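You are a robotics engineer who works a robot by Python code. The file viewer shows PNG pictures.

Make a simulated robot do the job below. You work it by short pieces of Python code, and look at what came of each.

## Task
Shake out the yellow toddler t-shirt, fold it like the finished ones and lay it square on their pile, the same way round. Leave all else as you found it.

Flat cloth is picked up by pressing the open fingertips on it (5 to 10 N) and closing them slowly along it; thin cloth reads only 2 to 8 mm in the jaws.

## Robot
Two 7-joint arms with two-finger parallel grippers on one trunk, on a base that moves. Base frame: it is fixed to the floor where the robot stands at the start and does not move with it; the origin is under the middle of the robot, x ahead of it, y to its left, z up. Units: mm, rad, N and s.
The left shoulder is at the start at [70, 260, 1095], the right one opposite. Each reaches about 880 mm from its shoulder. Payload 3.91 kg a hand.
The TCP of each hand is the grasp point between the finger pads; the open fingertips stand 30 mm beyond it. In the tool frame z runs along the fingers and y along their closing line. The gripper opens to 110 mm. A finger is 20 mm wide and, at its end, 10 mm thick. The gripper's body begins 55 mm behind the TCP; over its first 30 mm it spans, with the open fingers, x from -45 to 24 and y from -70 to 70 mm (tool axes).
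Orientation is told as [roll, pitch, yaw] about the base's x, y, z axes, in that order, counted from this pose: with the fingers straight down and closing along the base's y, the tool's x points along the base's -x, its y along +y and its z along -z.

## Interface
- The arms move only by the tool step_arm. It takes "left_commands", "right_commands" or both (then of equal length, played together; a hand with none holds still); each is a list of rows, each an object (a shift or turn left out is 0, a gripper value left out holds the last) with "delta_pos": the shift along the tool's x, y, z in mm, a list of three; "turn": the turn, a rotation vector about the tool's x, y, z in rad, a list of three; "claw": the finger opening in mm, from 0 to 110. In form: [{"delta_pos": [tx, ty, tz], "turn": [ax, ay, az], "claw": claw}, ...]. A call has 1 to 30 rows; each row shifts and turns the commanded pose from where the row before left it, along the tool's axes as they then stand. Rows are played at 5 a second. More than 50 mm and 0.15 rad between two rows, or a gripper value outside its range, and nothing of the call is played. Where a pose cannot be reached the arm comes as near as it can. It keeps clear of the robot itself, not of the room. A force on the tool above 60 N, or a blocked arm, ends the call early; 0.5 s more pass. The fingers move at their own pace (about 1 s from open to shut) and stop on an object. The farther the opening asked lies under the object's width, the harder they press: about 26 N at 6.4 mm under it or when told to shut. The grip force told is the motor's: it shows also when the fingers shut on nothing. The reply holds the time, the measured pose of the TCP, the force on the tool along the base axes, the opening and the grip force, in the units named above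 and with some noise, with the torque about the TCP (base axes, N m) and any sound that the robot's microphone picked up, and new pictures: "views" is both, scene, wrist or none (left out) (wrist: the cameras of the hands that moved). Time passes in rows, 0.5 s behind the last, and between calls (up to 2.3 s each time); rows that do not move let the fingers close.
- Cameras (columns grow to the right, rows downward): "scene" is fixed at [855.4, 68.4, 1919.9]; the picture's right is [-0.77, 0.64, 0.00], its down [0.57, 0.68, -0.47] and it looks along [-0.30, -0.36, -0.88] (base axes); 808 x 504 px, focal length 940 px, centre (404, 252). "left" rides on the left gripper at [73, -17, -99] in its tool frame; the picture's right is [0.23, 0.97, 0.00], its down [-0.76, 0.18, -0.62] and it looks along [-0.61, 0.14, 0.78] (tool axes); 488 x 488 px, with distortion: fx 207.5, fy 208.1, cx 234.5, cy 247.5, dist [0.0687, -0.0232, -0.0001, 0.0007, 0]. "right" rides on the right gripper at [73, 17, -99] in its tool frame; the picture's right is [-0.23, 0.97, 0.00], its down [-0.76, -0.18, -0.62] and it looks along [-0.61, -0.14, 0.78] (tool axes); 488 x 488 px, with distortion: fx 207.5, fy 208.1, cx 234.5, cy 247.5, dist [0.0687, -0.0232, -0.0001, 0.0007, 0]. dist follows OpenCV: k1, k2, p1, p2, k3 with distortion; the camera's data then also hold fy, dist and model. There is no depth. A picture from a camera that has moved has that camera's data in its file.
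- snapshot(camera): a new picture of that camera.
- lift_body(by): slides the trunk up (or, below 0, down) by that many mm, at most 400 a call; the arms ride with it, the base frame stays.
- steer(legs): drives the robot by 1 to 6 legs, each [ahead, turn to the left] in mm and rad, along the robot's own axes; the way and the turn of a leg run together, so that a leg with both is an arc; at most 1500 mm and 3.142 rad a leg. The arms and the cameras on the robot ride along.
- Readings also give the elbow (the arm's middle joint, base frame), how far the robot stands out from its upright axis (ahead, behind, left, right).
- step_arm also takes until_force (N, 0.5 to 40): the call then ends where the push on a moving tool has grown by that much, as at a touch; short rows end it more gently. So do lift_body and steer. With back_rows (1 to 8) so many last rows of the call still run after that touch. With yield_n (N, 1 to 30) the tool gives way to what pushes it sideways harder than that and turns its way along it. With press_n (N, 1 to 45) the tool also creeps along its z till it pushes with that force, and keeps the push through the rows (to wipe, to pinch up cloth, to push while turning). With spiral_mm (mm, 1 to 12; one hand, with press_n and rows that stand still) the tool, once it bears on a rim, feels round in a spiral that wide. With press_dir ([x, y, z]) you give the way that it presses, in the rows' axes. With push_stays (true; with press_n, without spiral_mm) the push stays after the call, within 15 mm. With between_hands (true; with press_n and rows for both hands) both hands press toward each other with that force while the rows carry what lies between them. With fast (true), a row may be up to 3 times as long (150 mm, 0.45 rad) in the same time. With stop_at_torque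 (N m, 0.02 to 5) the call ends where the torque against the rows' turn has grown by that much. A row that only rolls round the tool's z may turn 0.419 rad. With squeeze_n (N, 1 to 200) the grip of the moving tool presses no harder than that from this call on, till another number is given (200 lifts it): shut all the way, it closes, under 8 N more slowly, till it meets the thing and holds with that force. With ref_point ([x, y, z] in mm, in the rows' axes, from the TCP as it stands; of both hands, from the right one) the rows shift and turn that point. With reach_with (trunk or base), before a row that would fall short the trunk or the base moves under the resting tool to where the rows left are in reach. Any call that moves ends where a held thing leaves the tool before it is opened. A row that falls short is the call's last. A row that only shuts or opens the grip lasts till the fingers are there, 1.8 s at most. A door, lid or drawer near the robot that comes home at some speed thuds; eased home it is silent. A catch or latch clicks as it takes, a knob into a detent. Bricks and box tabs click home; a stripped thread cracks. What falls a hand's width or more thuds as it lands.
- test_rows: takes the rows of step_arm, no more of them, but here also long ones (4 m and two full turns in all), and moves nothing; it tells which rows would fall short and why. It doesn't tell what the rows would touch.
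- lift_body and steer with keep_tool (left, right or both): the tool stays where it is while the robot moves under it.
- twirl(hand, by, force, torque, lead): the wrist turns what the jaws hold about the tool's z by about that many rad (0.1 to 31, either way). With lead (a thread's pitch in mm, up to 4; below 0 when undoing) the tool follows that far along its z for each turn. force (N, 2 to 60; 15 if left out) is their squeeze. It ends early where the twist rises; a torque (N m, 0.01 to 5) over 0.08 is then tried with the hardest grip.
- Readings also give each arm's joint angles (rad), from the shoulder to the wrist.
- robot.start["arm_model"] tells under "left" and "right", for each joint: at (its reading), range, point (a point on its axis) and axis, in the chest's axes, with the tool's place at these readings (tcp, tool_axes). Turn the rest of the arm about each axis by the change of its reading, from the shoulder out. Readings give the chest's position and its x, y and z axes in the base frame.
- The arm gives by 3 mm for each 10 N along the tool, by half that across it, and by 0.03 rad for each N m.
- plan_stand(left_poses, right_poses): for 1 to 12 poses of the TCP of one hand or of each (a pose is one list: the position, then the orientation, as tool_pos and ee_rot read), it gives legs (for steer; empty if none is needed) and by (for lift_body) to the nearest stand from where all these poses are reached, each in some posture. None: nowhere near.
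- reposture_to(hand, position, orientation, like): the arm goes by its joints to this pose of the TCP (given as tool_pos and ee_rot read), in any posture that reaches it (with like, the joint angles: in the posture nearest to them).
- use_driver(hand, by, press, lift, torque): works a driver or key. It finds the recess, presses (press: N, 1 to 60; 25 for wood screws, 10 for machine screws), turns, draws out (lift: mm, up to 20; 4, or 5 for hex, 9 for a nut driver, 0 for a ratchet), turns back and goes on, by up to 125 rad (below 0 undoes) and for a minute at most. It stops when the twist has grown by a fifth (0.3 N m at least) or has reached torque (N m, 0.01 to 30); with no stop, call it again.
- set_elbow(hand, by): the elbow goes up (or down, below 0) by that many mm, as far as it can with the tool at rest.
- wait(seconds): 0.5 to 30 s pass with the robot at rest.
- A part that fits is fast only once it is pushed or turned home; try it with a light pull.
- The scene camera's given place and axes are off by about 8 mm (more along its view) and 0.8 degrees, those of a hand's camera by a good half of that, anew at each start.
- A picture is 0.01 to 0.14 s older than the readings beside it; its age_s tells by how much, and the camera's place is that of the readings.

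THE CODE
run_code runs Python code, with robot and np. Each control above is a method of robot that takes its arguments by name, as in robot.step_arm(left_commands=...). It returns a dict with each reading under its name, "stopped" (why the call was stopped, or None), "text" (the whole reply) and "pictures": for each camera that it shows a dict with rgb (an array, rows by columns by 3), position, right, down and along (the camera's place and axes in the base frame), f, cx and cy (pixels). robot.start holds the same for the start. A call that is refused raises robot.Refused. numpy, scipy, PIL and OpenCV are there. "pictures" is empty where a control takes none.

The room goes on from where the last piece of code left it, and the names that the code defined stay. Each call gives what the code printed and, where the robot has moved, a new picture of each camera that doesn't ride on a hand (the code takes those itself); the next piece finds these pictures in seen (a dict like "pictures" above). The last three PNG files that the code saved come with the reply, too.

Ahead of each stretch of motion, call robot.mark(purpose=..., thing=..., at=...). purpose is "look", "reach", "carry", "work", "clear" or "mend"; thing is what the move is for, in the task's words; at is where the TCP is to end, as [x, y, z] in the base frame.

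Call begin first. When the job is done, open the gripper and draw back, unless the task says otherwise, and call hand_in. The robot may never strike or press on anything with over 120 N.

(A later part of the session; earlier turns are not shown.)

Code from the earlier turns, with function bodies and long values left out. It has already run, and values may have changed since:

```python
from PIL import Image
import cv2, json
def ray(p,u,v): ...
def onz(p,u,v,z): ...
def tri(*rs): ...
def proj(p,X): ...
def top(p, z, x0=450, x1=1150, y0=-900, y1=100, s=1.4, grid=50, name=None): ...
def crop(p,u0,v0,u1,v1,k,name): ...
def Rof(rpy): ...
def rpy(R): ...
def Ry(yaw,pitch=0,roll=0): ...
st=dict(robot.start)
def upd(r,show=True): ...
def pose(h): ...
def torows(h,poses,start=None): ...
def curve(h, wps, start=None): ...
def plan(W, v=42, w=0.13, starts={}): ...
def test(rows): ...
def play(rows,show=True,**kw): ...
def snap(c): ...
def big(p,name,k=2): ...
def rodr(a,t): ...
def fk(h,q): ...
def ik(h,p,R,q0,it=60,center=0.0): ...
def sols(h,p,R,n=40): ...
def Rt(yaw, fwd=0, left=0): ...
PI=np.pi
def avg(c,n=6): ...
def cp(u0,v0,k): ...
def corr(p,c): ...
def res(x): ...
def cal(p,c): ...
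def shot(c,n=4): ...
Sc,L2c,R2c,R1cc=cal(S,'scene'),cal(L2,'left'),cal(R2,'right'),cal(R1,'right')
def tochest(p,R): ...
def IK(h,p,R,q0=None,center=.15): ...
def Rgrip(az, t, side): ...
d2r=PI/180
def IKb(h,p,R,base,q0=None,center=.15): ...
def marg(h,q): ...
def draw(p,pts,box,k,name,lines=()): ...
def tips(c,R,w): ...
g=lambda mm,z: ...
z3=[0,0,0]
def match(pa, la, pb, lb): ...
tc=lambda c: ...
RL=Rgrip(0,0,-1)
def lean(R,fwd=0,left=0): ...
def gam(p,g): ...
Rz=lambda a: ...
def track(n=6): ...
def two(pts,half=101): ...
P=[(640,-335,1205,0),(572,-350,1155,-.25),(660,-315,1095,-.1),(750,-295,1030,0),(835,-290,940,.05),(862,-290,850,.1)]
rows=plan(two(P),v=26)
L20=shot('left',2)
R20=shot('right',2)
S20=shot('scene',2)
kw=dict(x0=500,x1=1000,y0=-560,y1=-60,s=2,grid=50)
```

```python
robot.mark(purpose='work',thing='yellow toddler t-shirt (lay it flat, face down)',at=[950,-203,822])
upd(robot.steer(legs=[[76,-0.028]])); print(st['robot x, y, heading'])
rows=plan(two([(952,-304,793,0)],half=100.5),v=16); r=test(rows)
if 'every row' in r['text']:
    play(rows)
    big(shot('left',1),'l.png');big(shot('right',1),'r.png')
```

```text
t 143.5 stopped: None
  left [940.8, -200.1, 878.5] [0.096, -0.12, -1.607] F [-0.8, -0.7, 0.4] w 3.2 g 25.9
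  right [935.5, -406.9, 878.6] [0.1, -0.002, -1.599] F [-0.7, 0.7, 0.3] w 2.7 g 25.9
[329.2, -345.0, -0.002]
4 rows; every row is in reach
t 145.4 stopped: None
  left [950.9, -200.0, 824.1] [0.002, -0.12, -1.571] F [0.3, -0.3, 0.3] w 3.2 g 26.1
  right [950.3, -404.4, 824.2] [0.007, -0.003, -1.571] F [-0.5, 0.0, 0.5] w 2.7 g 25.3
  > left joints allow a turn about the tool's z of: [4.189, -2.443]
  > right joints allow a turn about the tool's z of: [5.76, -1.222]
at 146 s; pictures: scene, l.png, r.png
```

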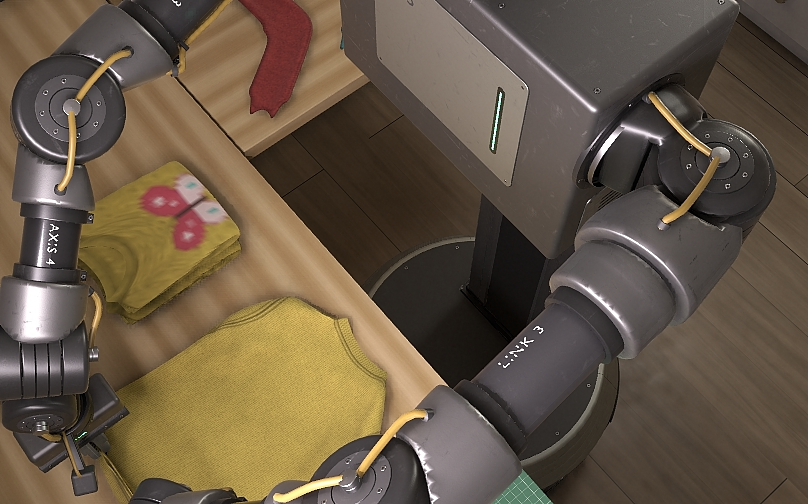

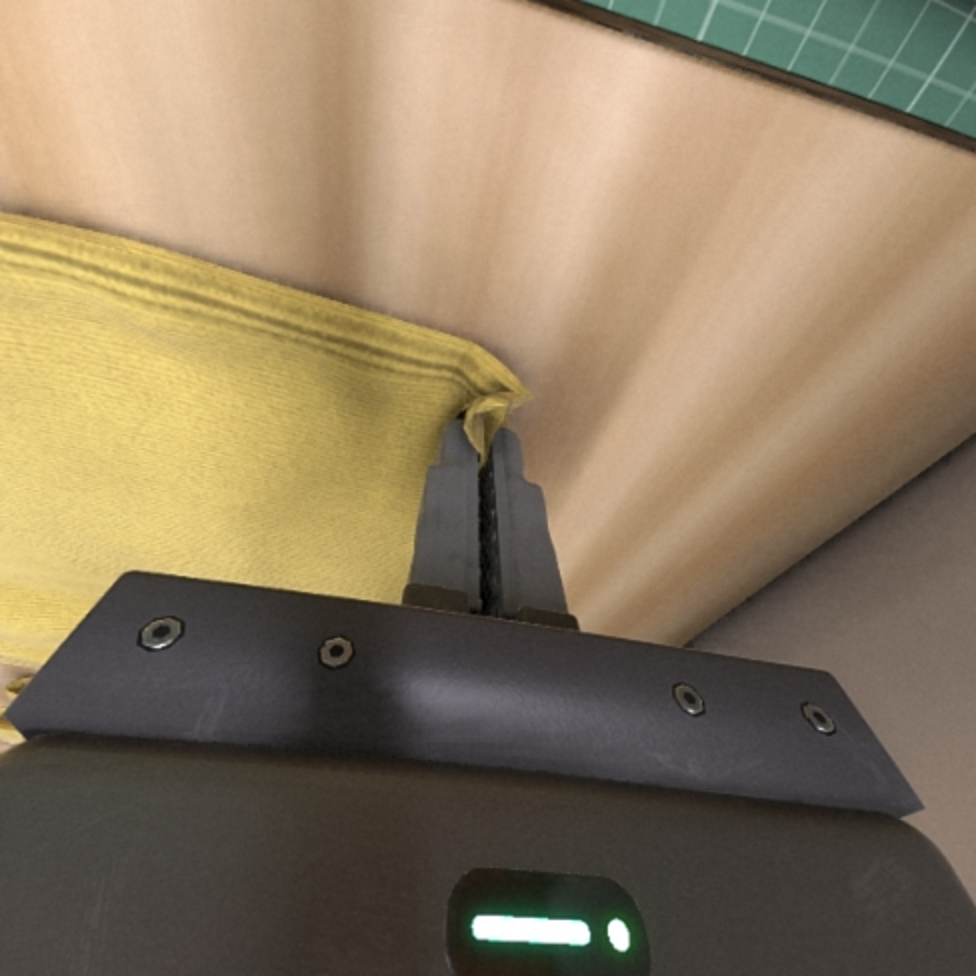

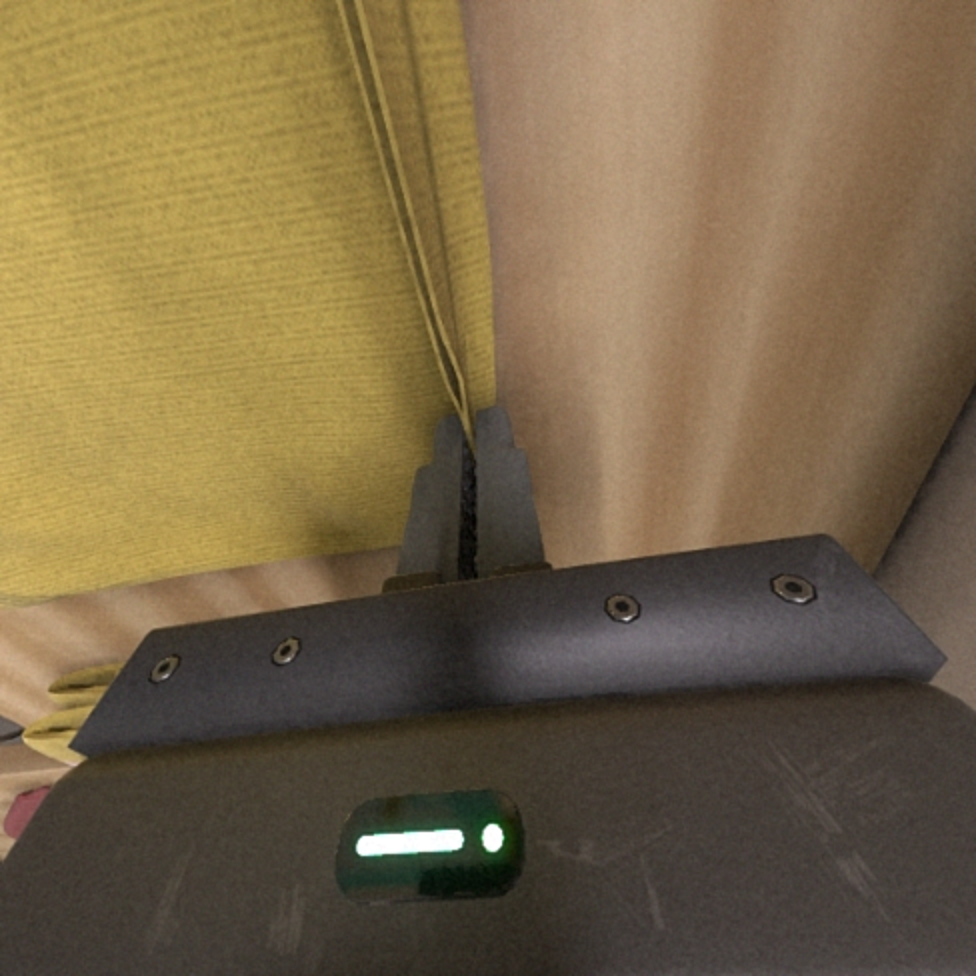

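```python
def two2(pts,half=100.5):
    W=two([p[:4] for p in pts],half)
    return {h:[(w[0],w[1],p[4]) for w,p in zip(W[h],pts)] for h in W}
W=two2([(966,-304,793,.08,None),(970,-304,793,.1,24),(978,-304,793,.13,24),(990,-304,795,.18,24),(1000,-304,803,.22,24),(1003,-304,825,.25,24)])
rows={h:torows(h,W[h]) for h in W}; r=test(rows)
if 'every row' in r['text']:
    robot.mark(purpose='clear',thing='yellow toddler t-shirt (let the hem go)',at=[995,-200,855])
    play(rows)
    big(shot('left',1),'l.png');big(shot('right',1),'r.png')
```

```text
6 rows; every row is in reach
t 147.6 stopped: None
  left [994.6, -200.1, 853.9] [0.248, -0.122, -1.59] F [-0.1, 0.2, -0.1] w 24.3 g 0.0
  right [996.2, -405.3, 854.3] [0.243, 0.002, -1.571] F [-1.3, 0.2, -0.6] w 23.5 g 0.1
  > left joints allow a turn about the tool's z of: [4.363, -2.618]
  > right joints allow a turn about the tool's z of: [6.283, -1.222]
at 148 s; pictures: scene, l.png, r.png
```

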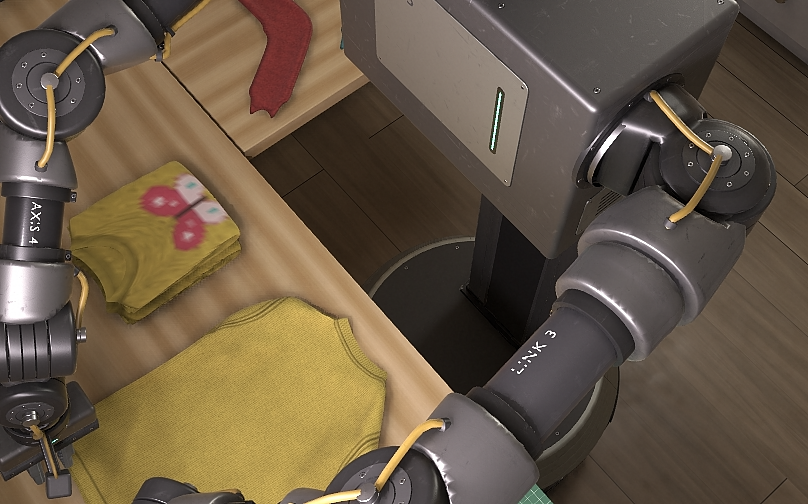

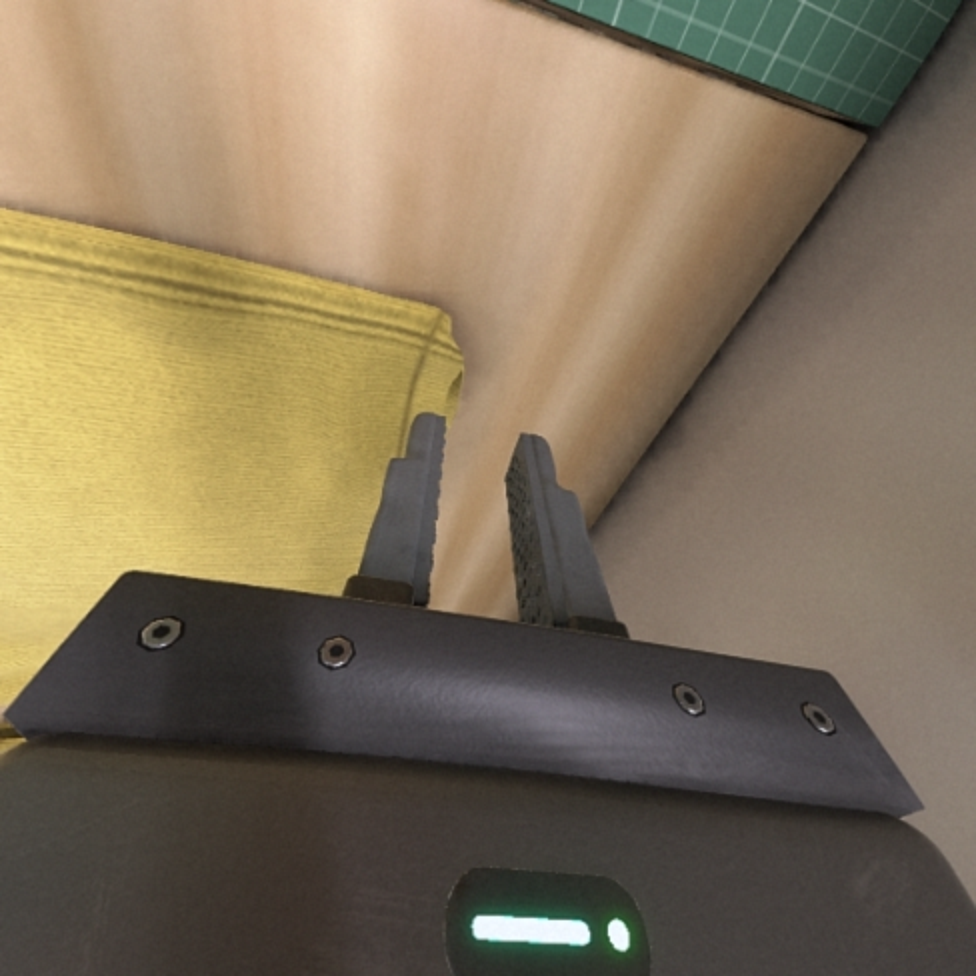

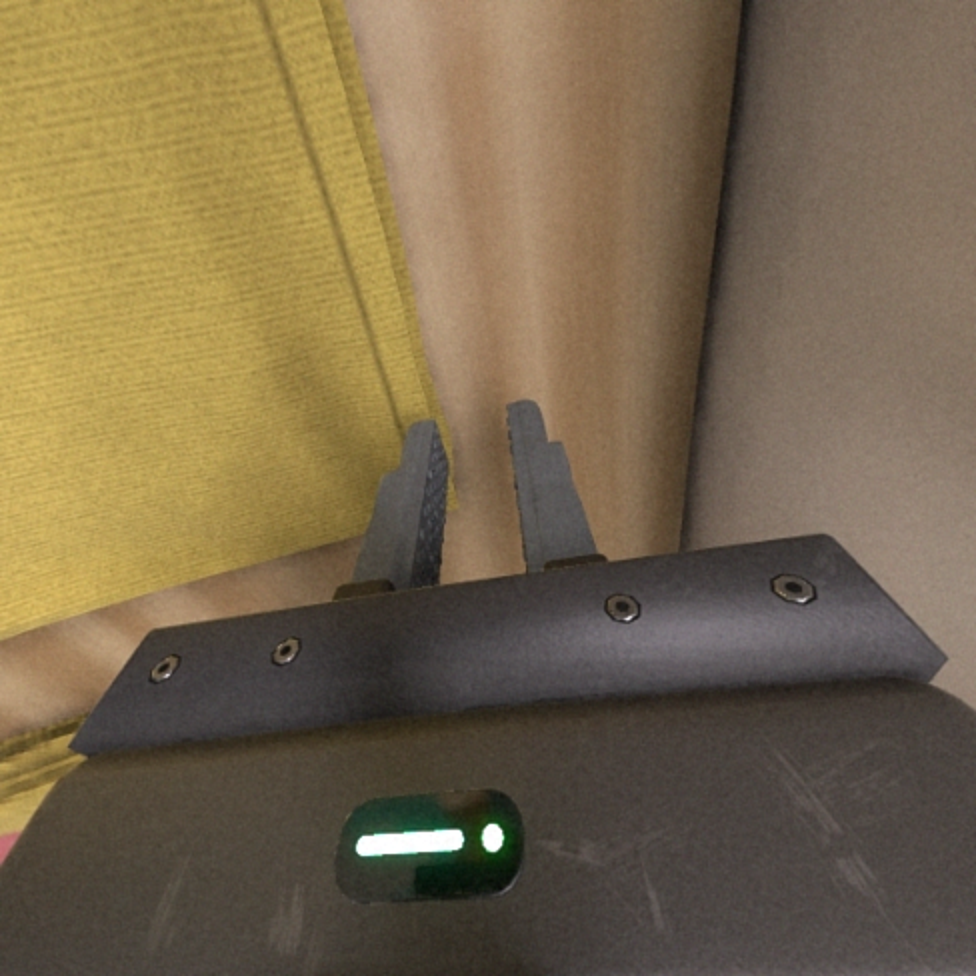

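```python
Rv=Rt(PI,.2)
rows=plan({'left':[([930,-195,930],lean(Ry(235*d2r),.25,0),40),([800,-190,990],Rv,60)],'right':[([930,-425,930],lean(Ry(235*d2r),.25,0),40),([800,-450,990],Rv,60)]},v=40); r=test(rows)
if 'every row' in r['text']:
    robot.mark(purpose='reach',thing='yellow toddler t-shirt (sleeves)',at=[800,-190,990])
    play(rows)
    L21=shot('left');R21=shot('right');S21=shot('scene')
    kw=dict(x0=540,x1=1040,y0=-560,y1=-60,s=2,grid=50)
    top(S21,786,name='a.png',**kw);top(L21,786,name='b.png',**kw);top(R21,786,name='c.png',**kw)
```

```text
13 rows; every row is in reach
t 151.2 stopped: None
  left [799.4, -191.4, 989.9] [-0.004, 0.206, -3.14] F [-0.2, 0.0, 0.2] w 60.2 g 0.1
  right [799.5, -449.7, 989.7] [-0.005, 0.199, -3.142] F [-1.4, 0.0, -0.2] w 59.7 g 0.2
  > left joints allow a turn about the tool's z of: [3.142, -2.793]
  > right joints allow a turn about the tool's z of: [2.793, -3.316]
at 151 s; pictures: scene, a.png, b.png, c.png
```

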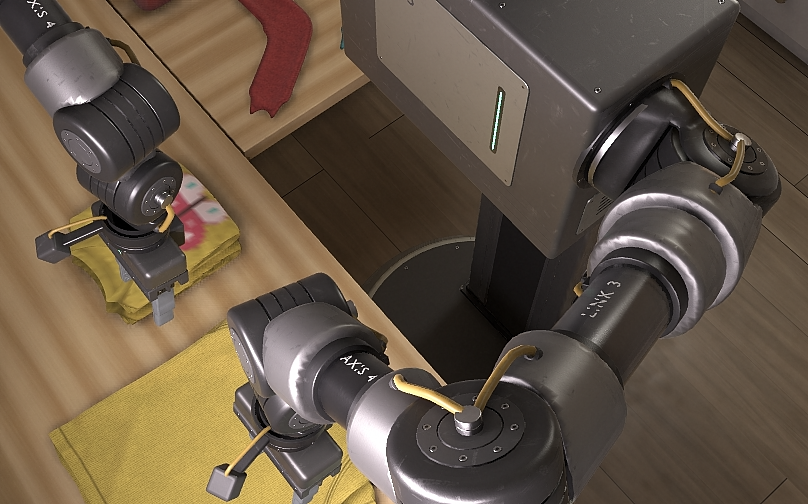

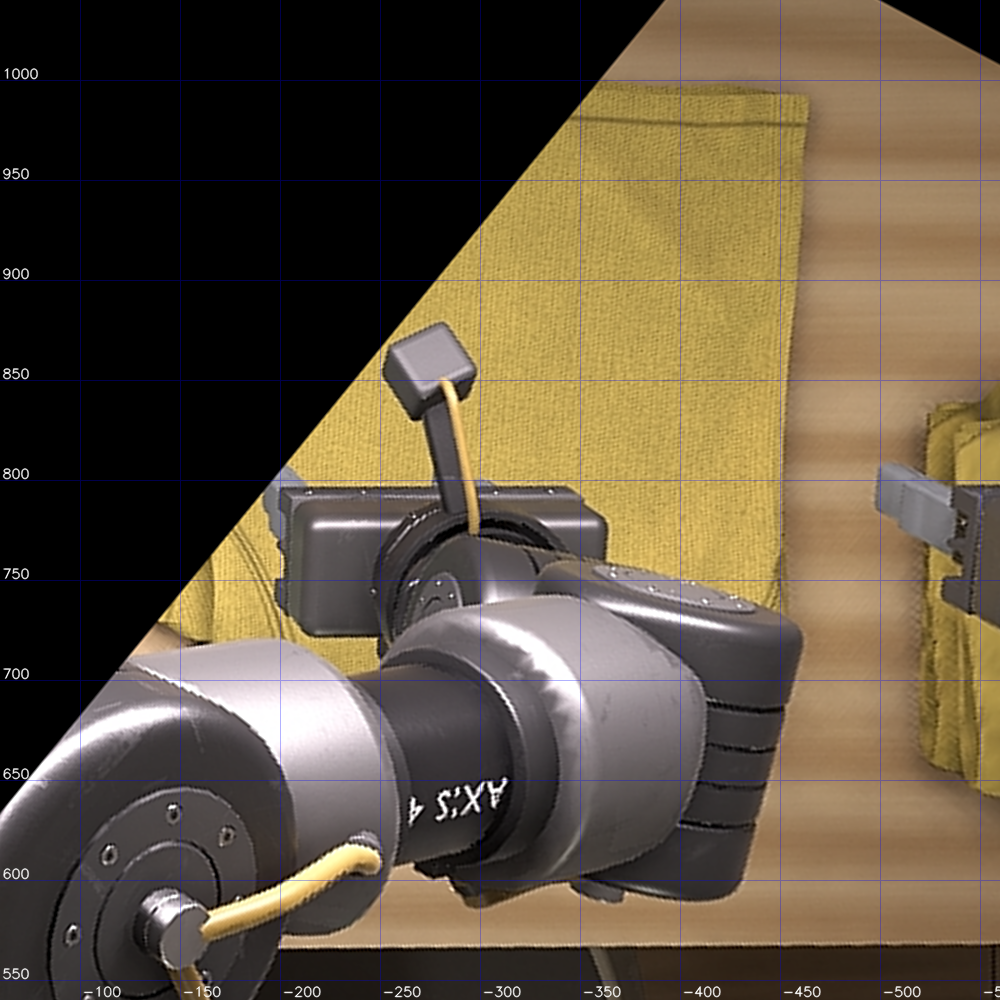

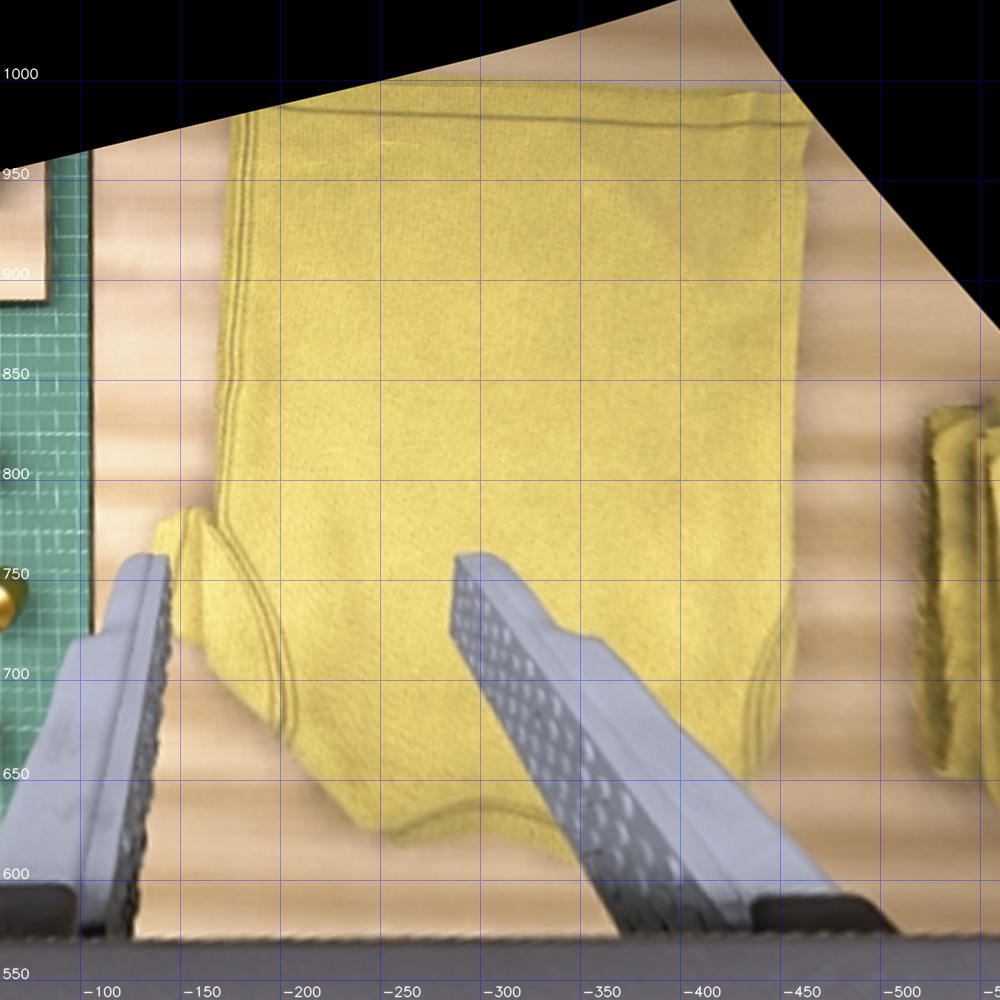

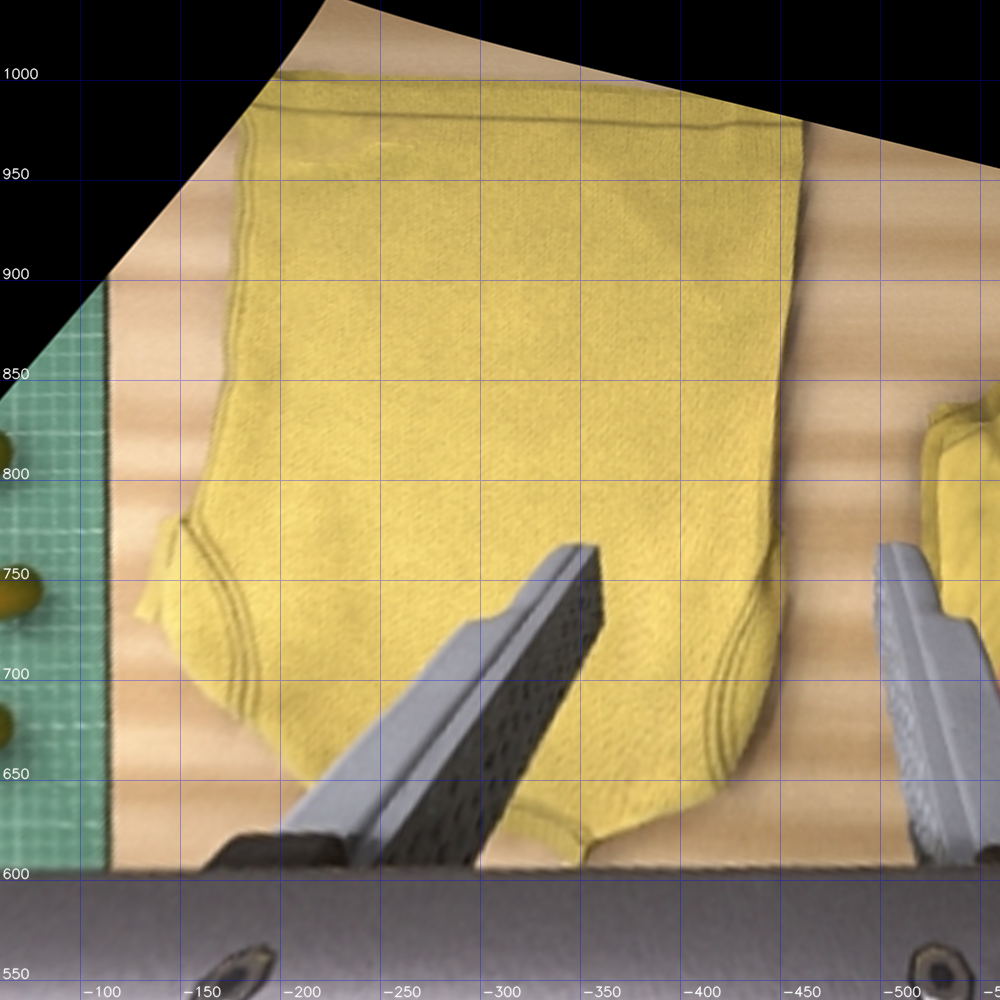

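```python
L21=shot('left',10);R21=shot('right',10)
def around(p,P,r,k,name,g=1.6):
    u,v=[int(float(a)) for a in proj(p,P)]; H,W=p['rgb'].shape[:2]
    u0=max(0,min(W-2*r,u-r));v0=max(0,min(H-2*r,v-r)); crop(gam(p,g),u0,v0,u0+2*r,v0+2*r,k,name); print(name,u0,v0,k); return cp(u0,v0,k)
fa=around(L21,[735,-170,795],55,9,'a.png');fb=around(R21,[705,-440,790],55,9,'b.png');fc=around(R21,[735,-170,795],45,10,'c.png')
```

```text
a.png 153 169 9
b.png 194 186 9
c.png 47 208 10
at 151 s; pictures: a.png, b.png, c.png
```

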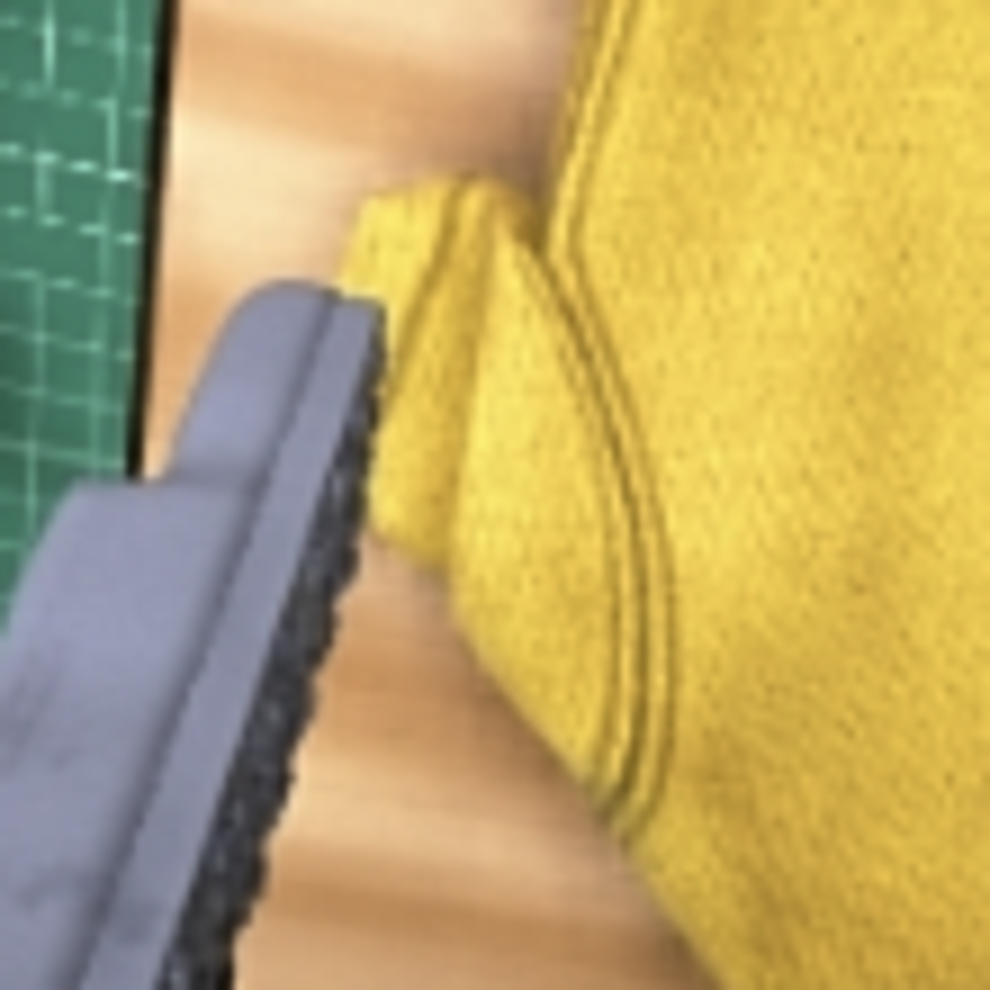

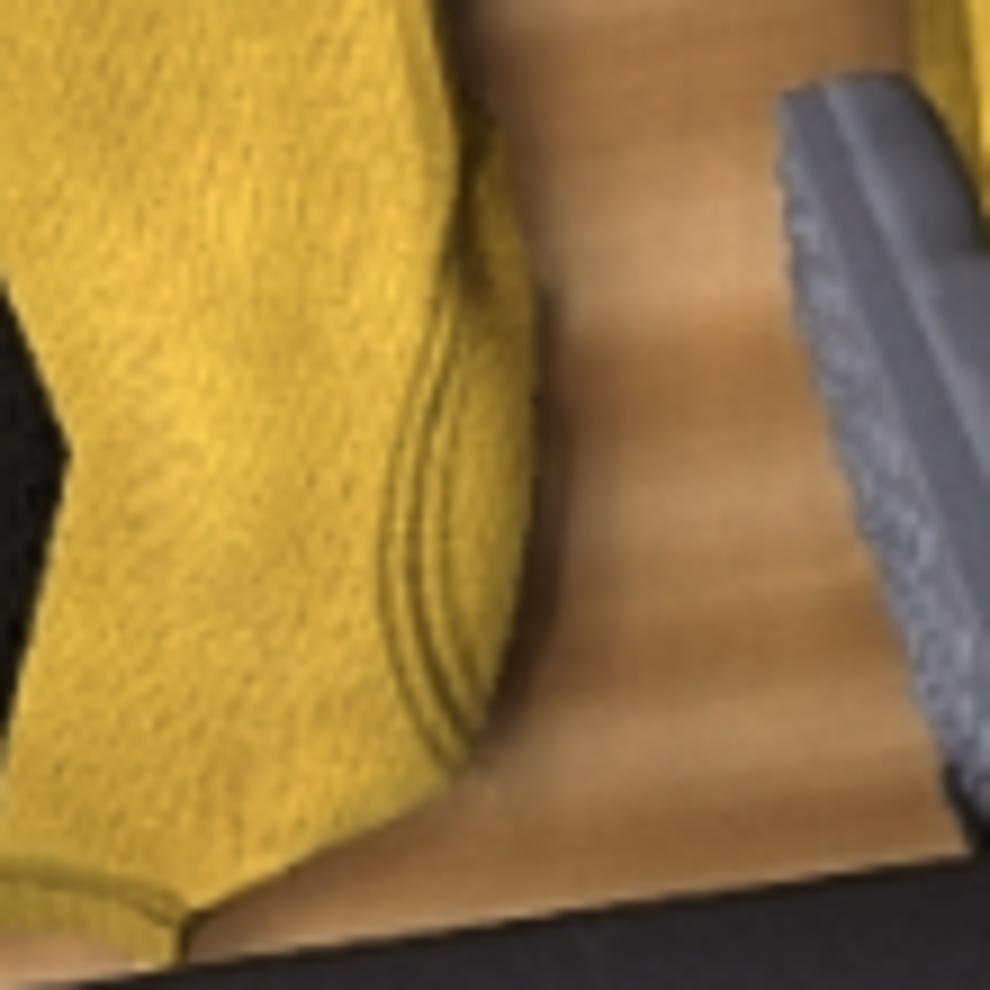

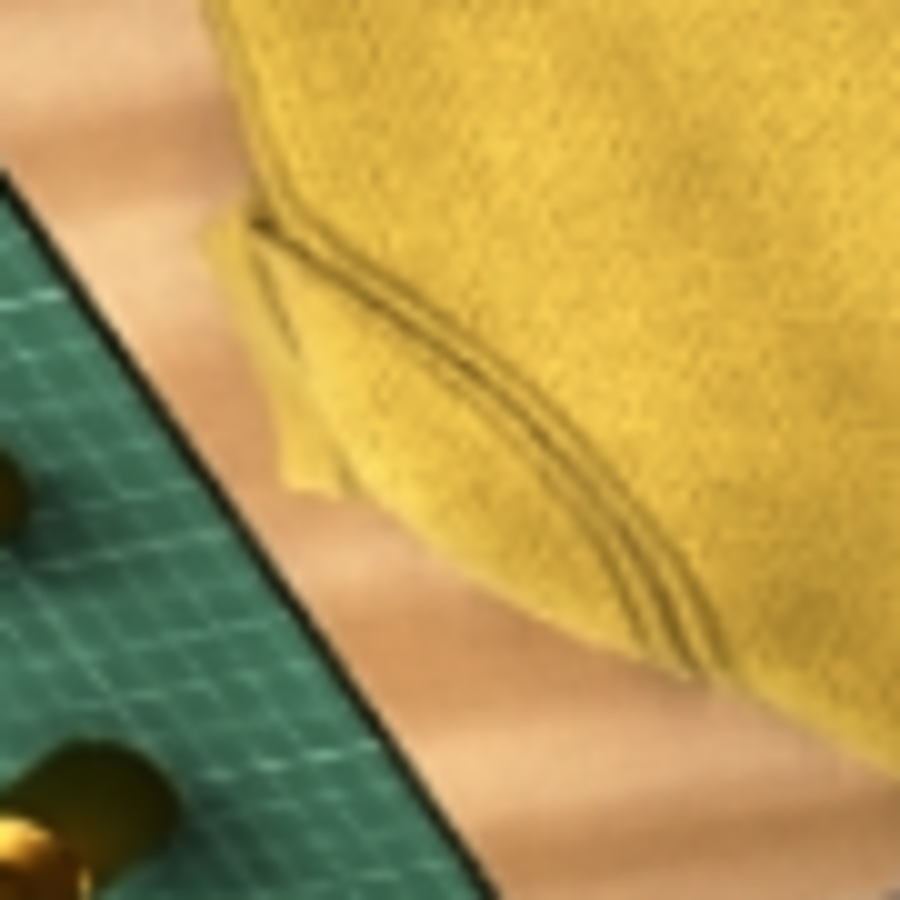

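```python
qV=np.array([1.6,0.2,-2.0,1.8,-1.15,0,0])
def reach(h,p,R,base):
    q,ok=IKb(h,p,R,base,q0=qV,center=0); return ok
print('right arm, upright tool; columns y=200..-400 step 50')
for z in(-425,-325):
    print('z',z)
    for x in range(700,175,-50):
        print(x,''.join('#' if ik('right',np.array([x,y,z],float),Ry(PI),qV,it=70)[1] else '.' for y in range(200,-401,-25)))
print('    '+''.join('|' if y%100==0 else ' ' for y in range(200,-401,-25)))
```

```text
right arm, upright tool; columns y=200..-400 step 50
z -425
700 .........................
650 ..........###############
600 .......##################
550 ......###################
500 ....#####################
450 ...######################
400 ...######################
350 ...######################
300 ....#####################
250 .....####################
200 .......#######.........##
z -325
700 ..............##########.
650 ........#################
600 ......###################
550 .....####################
500 ....#####################
450 ...######################
400 ...######################
350 ...######################
300 ....##########..........#
250 ......######.............
200 ........##...............
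    |   |   |   |   |   |   |
at 151 s; pictures: none, as the robot has not moved
```

```python
print('cuff corner',tri(ray(L21,*fa(368,205)),ray(R21,*fc(203,235))))
print('stitch');match(L21,[fa(450,230),fa(420,300),fa(392,380)],R21,[fc(245,220),fc(258,260),fc(295,350),fc(345,480)])
print('armhole');match(L21,[fa(550,275),fa(610,400),fa(642,550),fa(640,700),fa(615,810)],R21,[fc(255,220),fc(350,280),fc(470,370),fc(570,465),fc(650,580),fc(700,680)])
for uv in[(288,485),(240,350)]: print(onz(R21,*fc(*uv),786).round())
for uv in[(505,235),(470,400),(450,600),(530,720)]: print('ridge',onz(L21,*fa(*uv),800).round())
top(Sc,814,x0=600,x1=880,y0=-740,y1=-480,s=3.6,grid=20,name='a.png')
```

```text
cuff corner (array([ 778.41, -139.4 ,  784.4 ]), [np.float64(0.7145281333733017), np.float64(0.7145281333731885)])
stitch
   [ 778.2 -153.5  790.7] 0.0
   [ 765.8 -150.3  790.5] 0.1
   [ 751.3 -147.7  791.1] 0.2
armhole
   [ 776.9 -170.7  800.2] 0.1
   [ 759.7 -183.8  802.6] 0.1
   [ 734.4 -194.2  802.2] 0.2
   [ 707.8 -199.3  805.4] 0.1
   [ 689.  -199.   807.6] 2.2
[ 733. -128.  786.]
[ 759. -135.  786.]
ridge [ 782. -163.  800.]
ridge [ 754. -161.  800.]
ridge [ 718. -164.  800.]
ridge [ 697. -181.  800.]
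at 151 s; pictures: a.png
```

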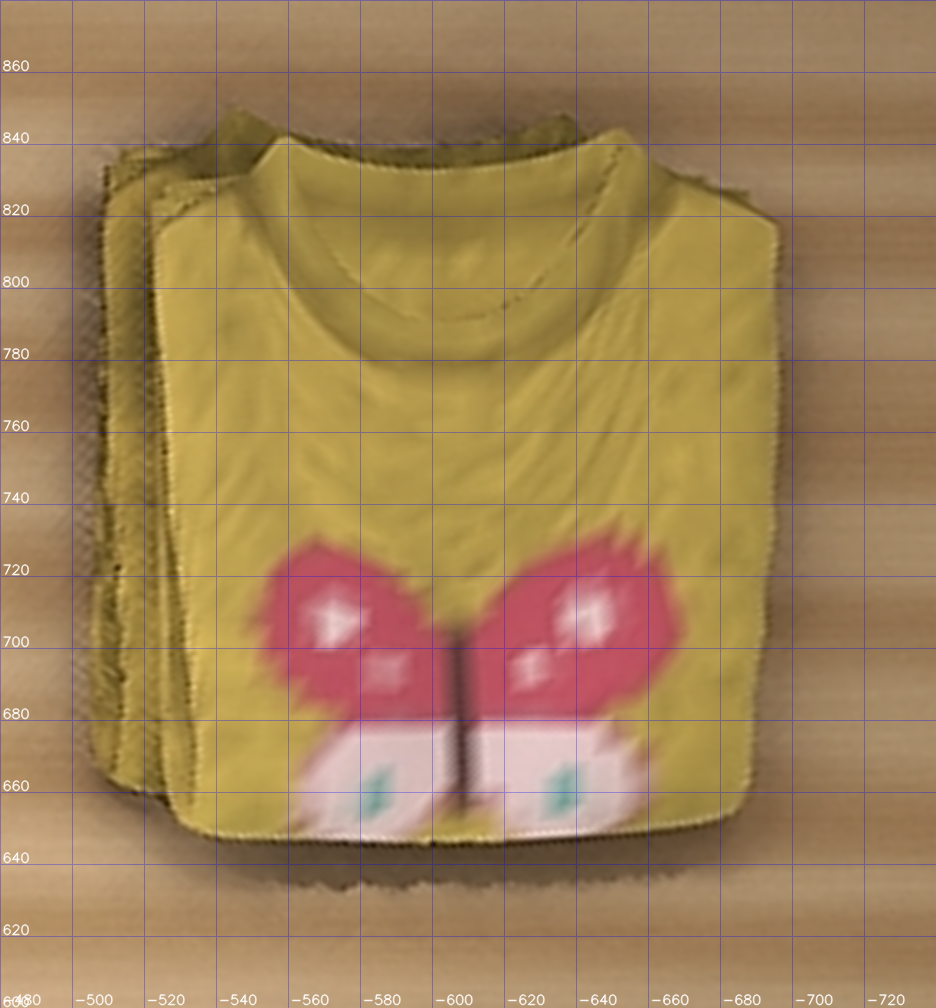

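```python
robot.mark(purpose='reach',thing='yellow toddler t-shirt (left sleeve and hem corner)',at=[768,-140,865])
upd(robot.steer(legs=[[72,0.26]])); print(st['robot x, y, heading'])
RD=Ry(PI)
rows=plan({'left':[([768,-140,865],Ry(PI+.15),34)],'right':[([950,-230,930],Rt(PI,.1),38),([984,-187,865],Ry(PI-.04),38)][1:]},v=32); r=test(rows)
if 'every row' in r['text']:
    play(rows)
    L22=shot('left');R22=shot('right');big(L22,'l.png');big(R22,'r.png')
```

```text
t 152.9 stopped: None
  left [816.7, -65.0, 988.7] [-0.003, 0.204, -2.878] F [-0.2, -0.1, 0.0] w 60.2 g 0.1
  right [882.7, -314.6, 989.3] [-0.005, 0.199, -2.878] F [-1.3, -0.1, -0.1] w 59.7 g 0.1
[404.1, -333.7, 0.263]
7 rows; every row is in reach
t 155.5 stopped: None
  left [767.4, -140.3, 865.3] [-0.005, 0.002, -2.99] F [0.0, 0.1, 0.2] w 34.3 g 0.0
  right [983.4, -188.0, 865.3] [0.002, 0.003, 3.103] F [-0.5, -0.1, 0.2] w 37.5 g 0.0
  > left joints allow a turn about the tool's z of: [3.142, -2.793]
  > right joints allow a turn about the tool's z of: [3.316, -3.142]
at 155 s; pictures: scene, l.png, r.png
```

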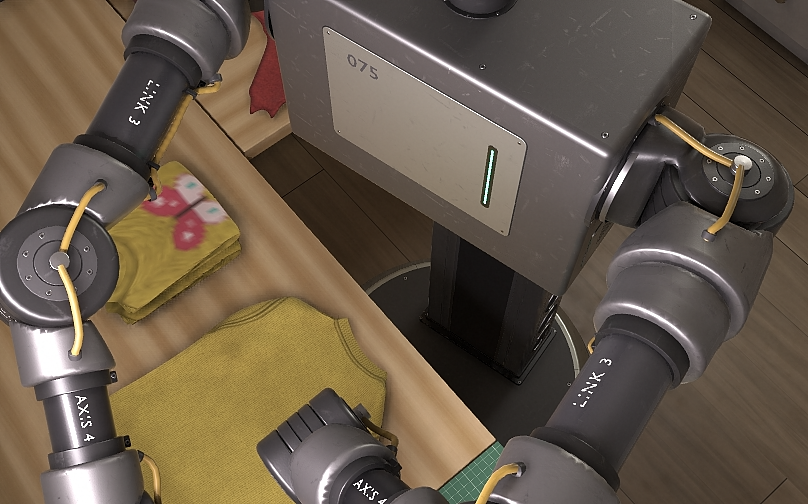

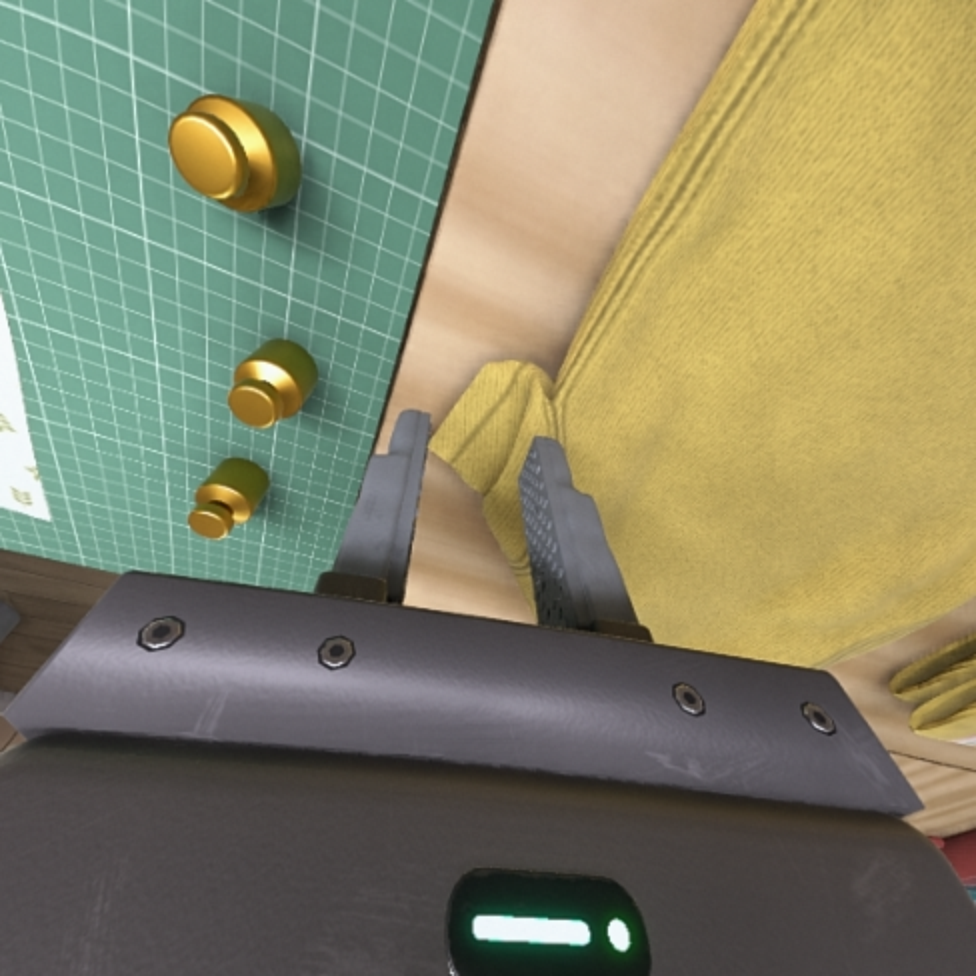

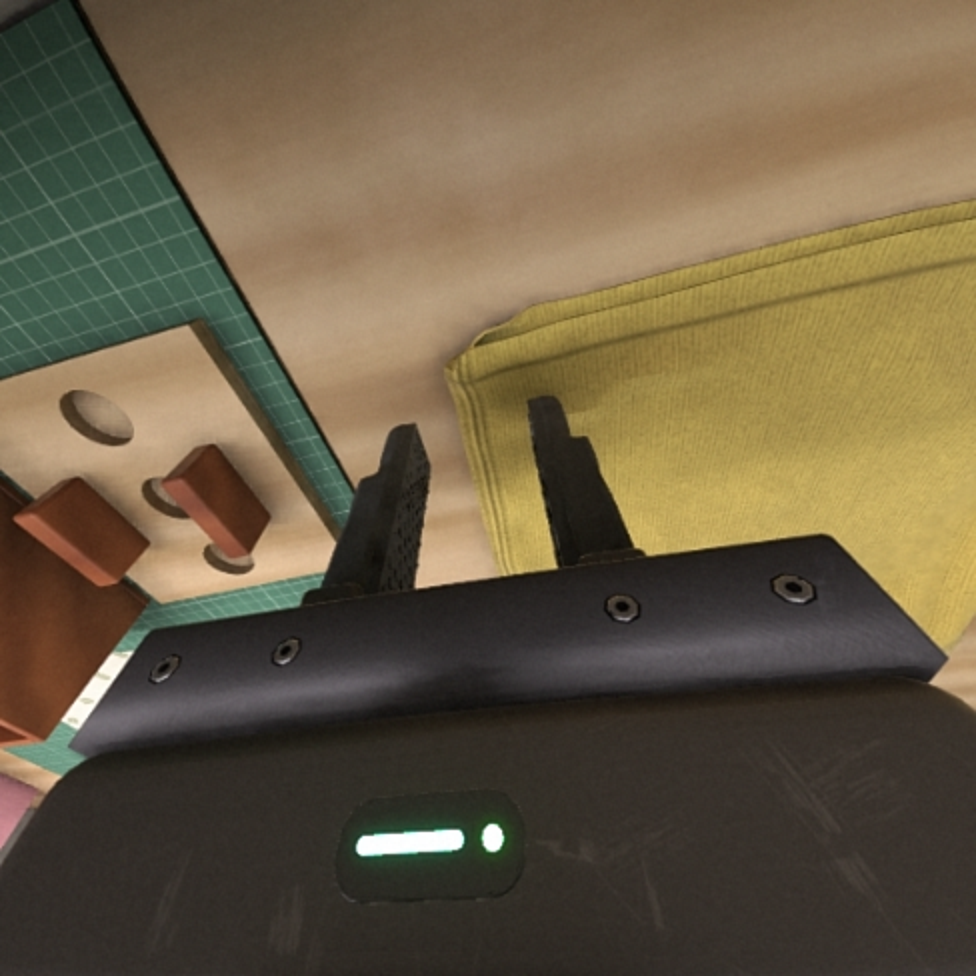

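```python
def topm(p,z,cx,cy,r,name,marks=(),g=1.3,grid=10):
    s=450/r; im=top(gam(p,g),z,x0=cx-r,x1=cx+r,y0=cy-r,y1=cy+r,s=s,grid=grid)
    for Lq in marks: cv2.polylines(im,[np.array([[int((cy+r-P[1])*s),int((cx+r-P[0])*s)] for P in Lq])],True,(255,0,0),1,cv2.LINE_AA)
    Image.fromarray(im).save(name)
topm(L22,788,760,-150,60,'a.png',tips(np.array([768,-140,788]),Ry(PI+.15),34))
topm(R22,786,980,-190,60,'b.png',tips(np.array([984,-187,788]),Ry(PI-.04),38))
fa=around(L22,[760,-150,790],50,9,'c.png')
```

```text
c.png 194 155 9
at 155 s; pictures: a.png, b.png, c.png
```

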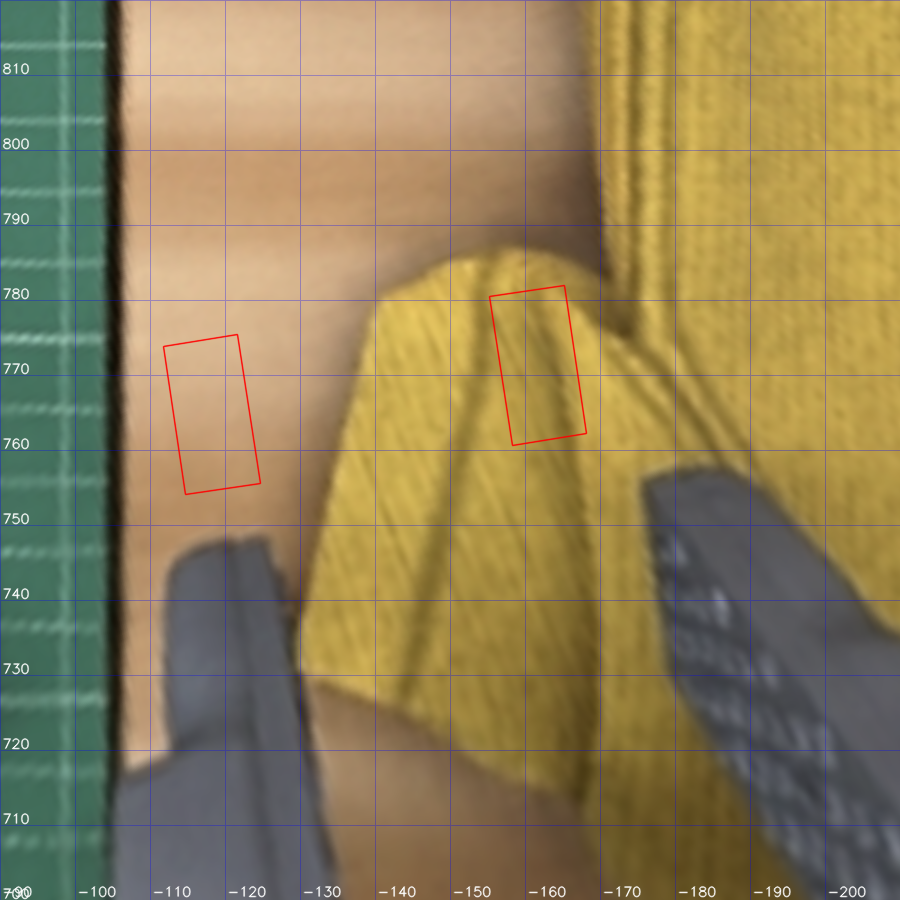

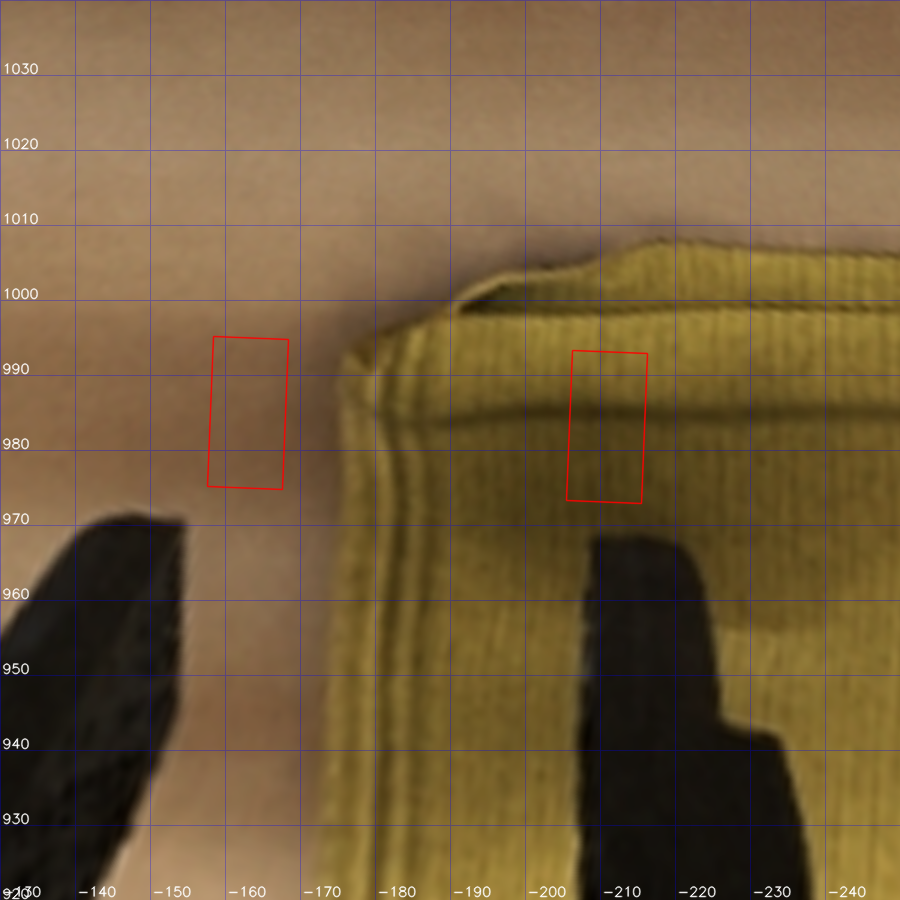

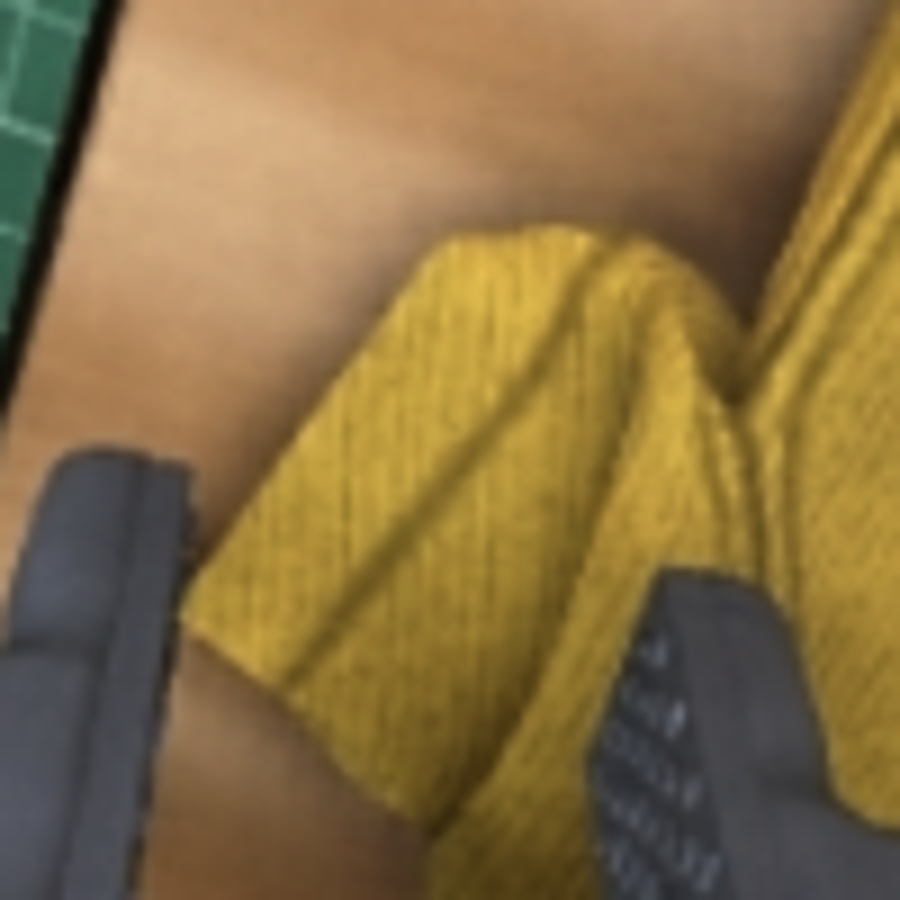

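```python
def pinch(hs,n=7):
    # hs: {hand:(opening, shift along tool y while closing)}
    K=6; rows={}
    for h,(w,sh) in hs.items():
        R=[{'delta_pos':[0,0,4]},{'delta_pos':[0,0,3]},{'delta_pos':z3},{'delta_pos':z3},{'delta_pos':z3}]
        ws=np.linspace(w,0,K+1)[1:]
        R+=[{'delta_pos':[0,float(sh/K),0],'claw':float(c)} for c in ws]+[{'delta_pos':z3},{'delta_pos':z3}]
        rows[h+'_commands']=R
    return upd(robot.step_arm(**rows,press_n=n))
robot.mark(purpose='reach',thing='yellow toddler t-shirt (left sleeve and hem corner)',at=[742.7,-137.9,822])
rows=plan({'left':[([744,-135,840],Ry(PI-.2),30),([742.7,-137.9,822],Ry(PI-.22),30)],'right':[([984,-185,840],Ry(PI-.04),36),([984,-185,822],Ry(PI-.04),36)]},v=18)
play(rows)
robot.mark(purpose='work',thing='yellow toddler t-shirt (pinch left sleeve and hem corner)',at=[742.7,-137.9,813])
pinch({'left':(30,0),'right':(36,14)})
L23=shot('left',2);R23=shot('right',2);crop(L23,150,120,340,310,5,'a.png');crop(R23,150,120,340,310,5,'b.png')
```

```text
t 157.4 stopped: None
  left [742.3, -138.2, 822.2] [0.003, 0.002, 2.92] F [-0.4, 0.2, 0.1] w 30.2 g 0.0
  right [984.3, -184.9, 822.0] [-0.005, -0.004, 3.103] F [-0.1, -0.3, 0.2] w 37.5 g 0.0
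  > left joints allow a turn about the tool's z of: [2.793, -3.316]
  > right joints allow a turn about the tool's z of: [3.84, -3.142]
t 160.2 stopped: None
  left [742.2, -139.4, 813.8] [0.01, 0.003, 2.916] F [0.4, -1.2, 5.4] w 3.5 g 3.2
  right [983.6, -197.8, 812.4] [-0.007, -0.004, 3.103] F [-1.5, 0.8, 7.2] w 3.8 g 5.7
  > left joints allow a turn about the tool's z of: [2.793, -3.316]
  > right joints allow a turn about the tool's z of: [3.84, -3.142]
at 160 s; pictures: scene, a.png, b.png
```

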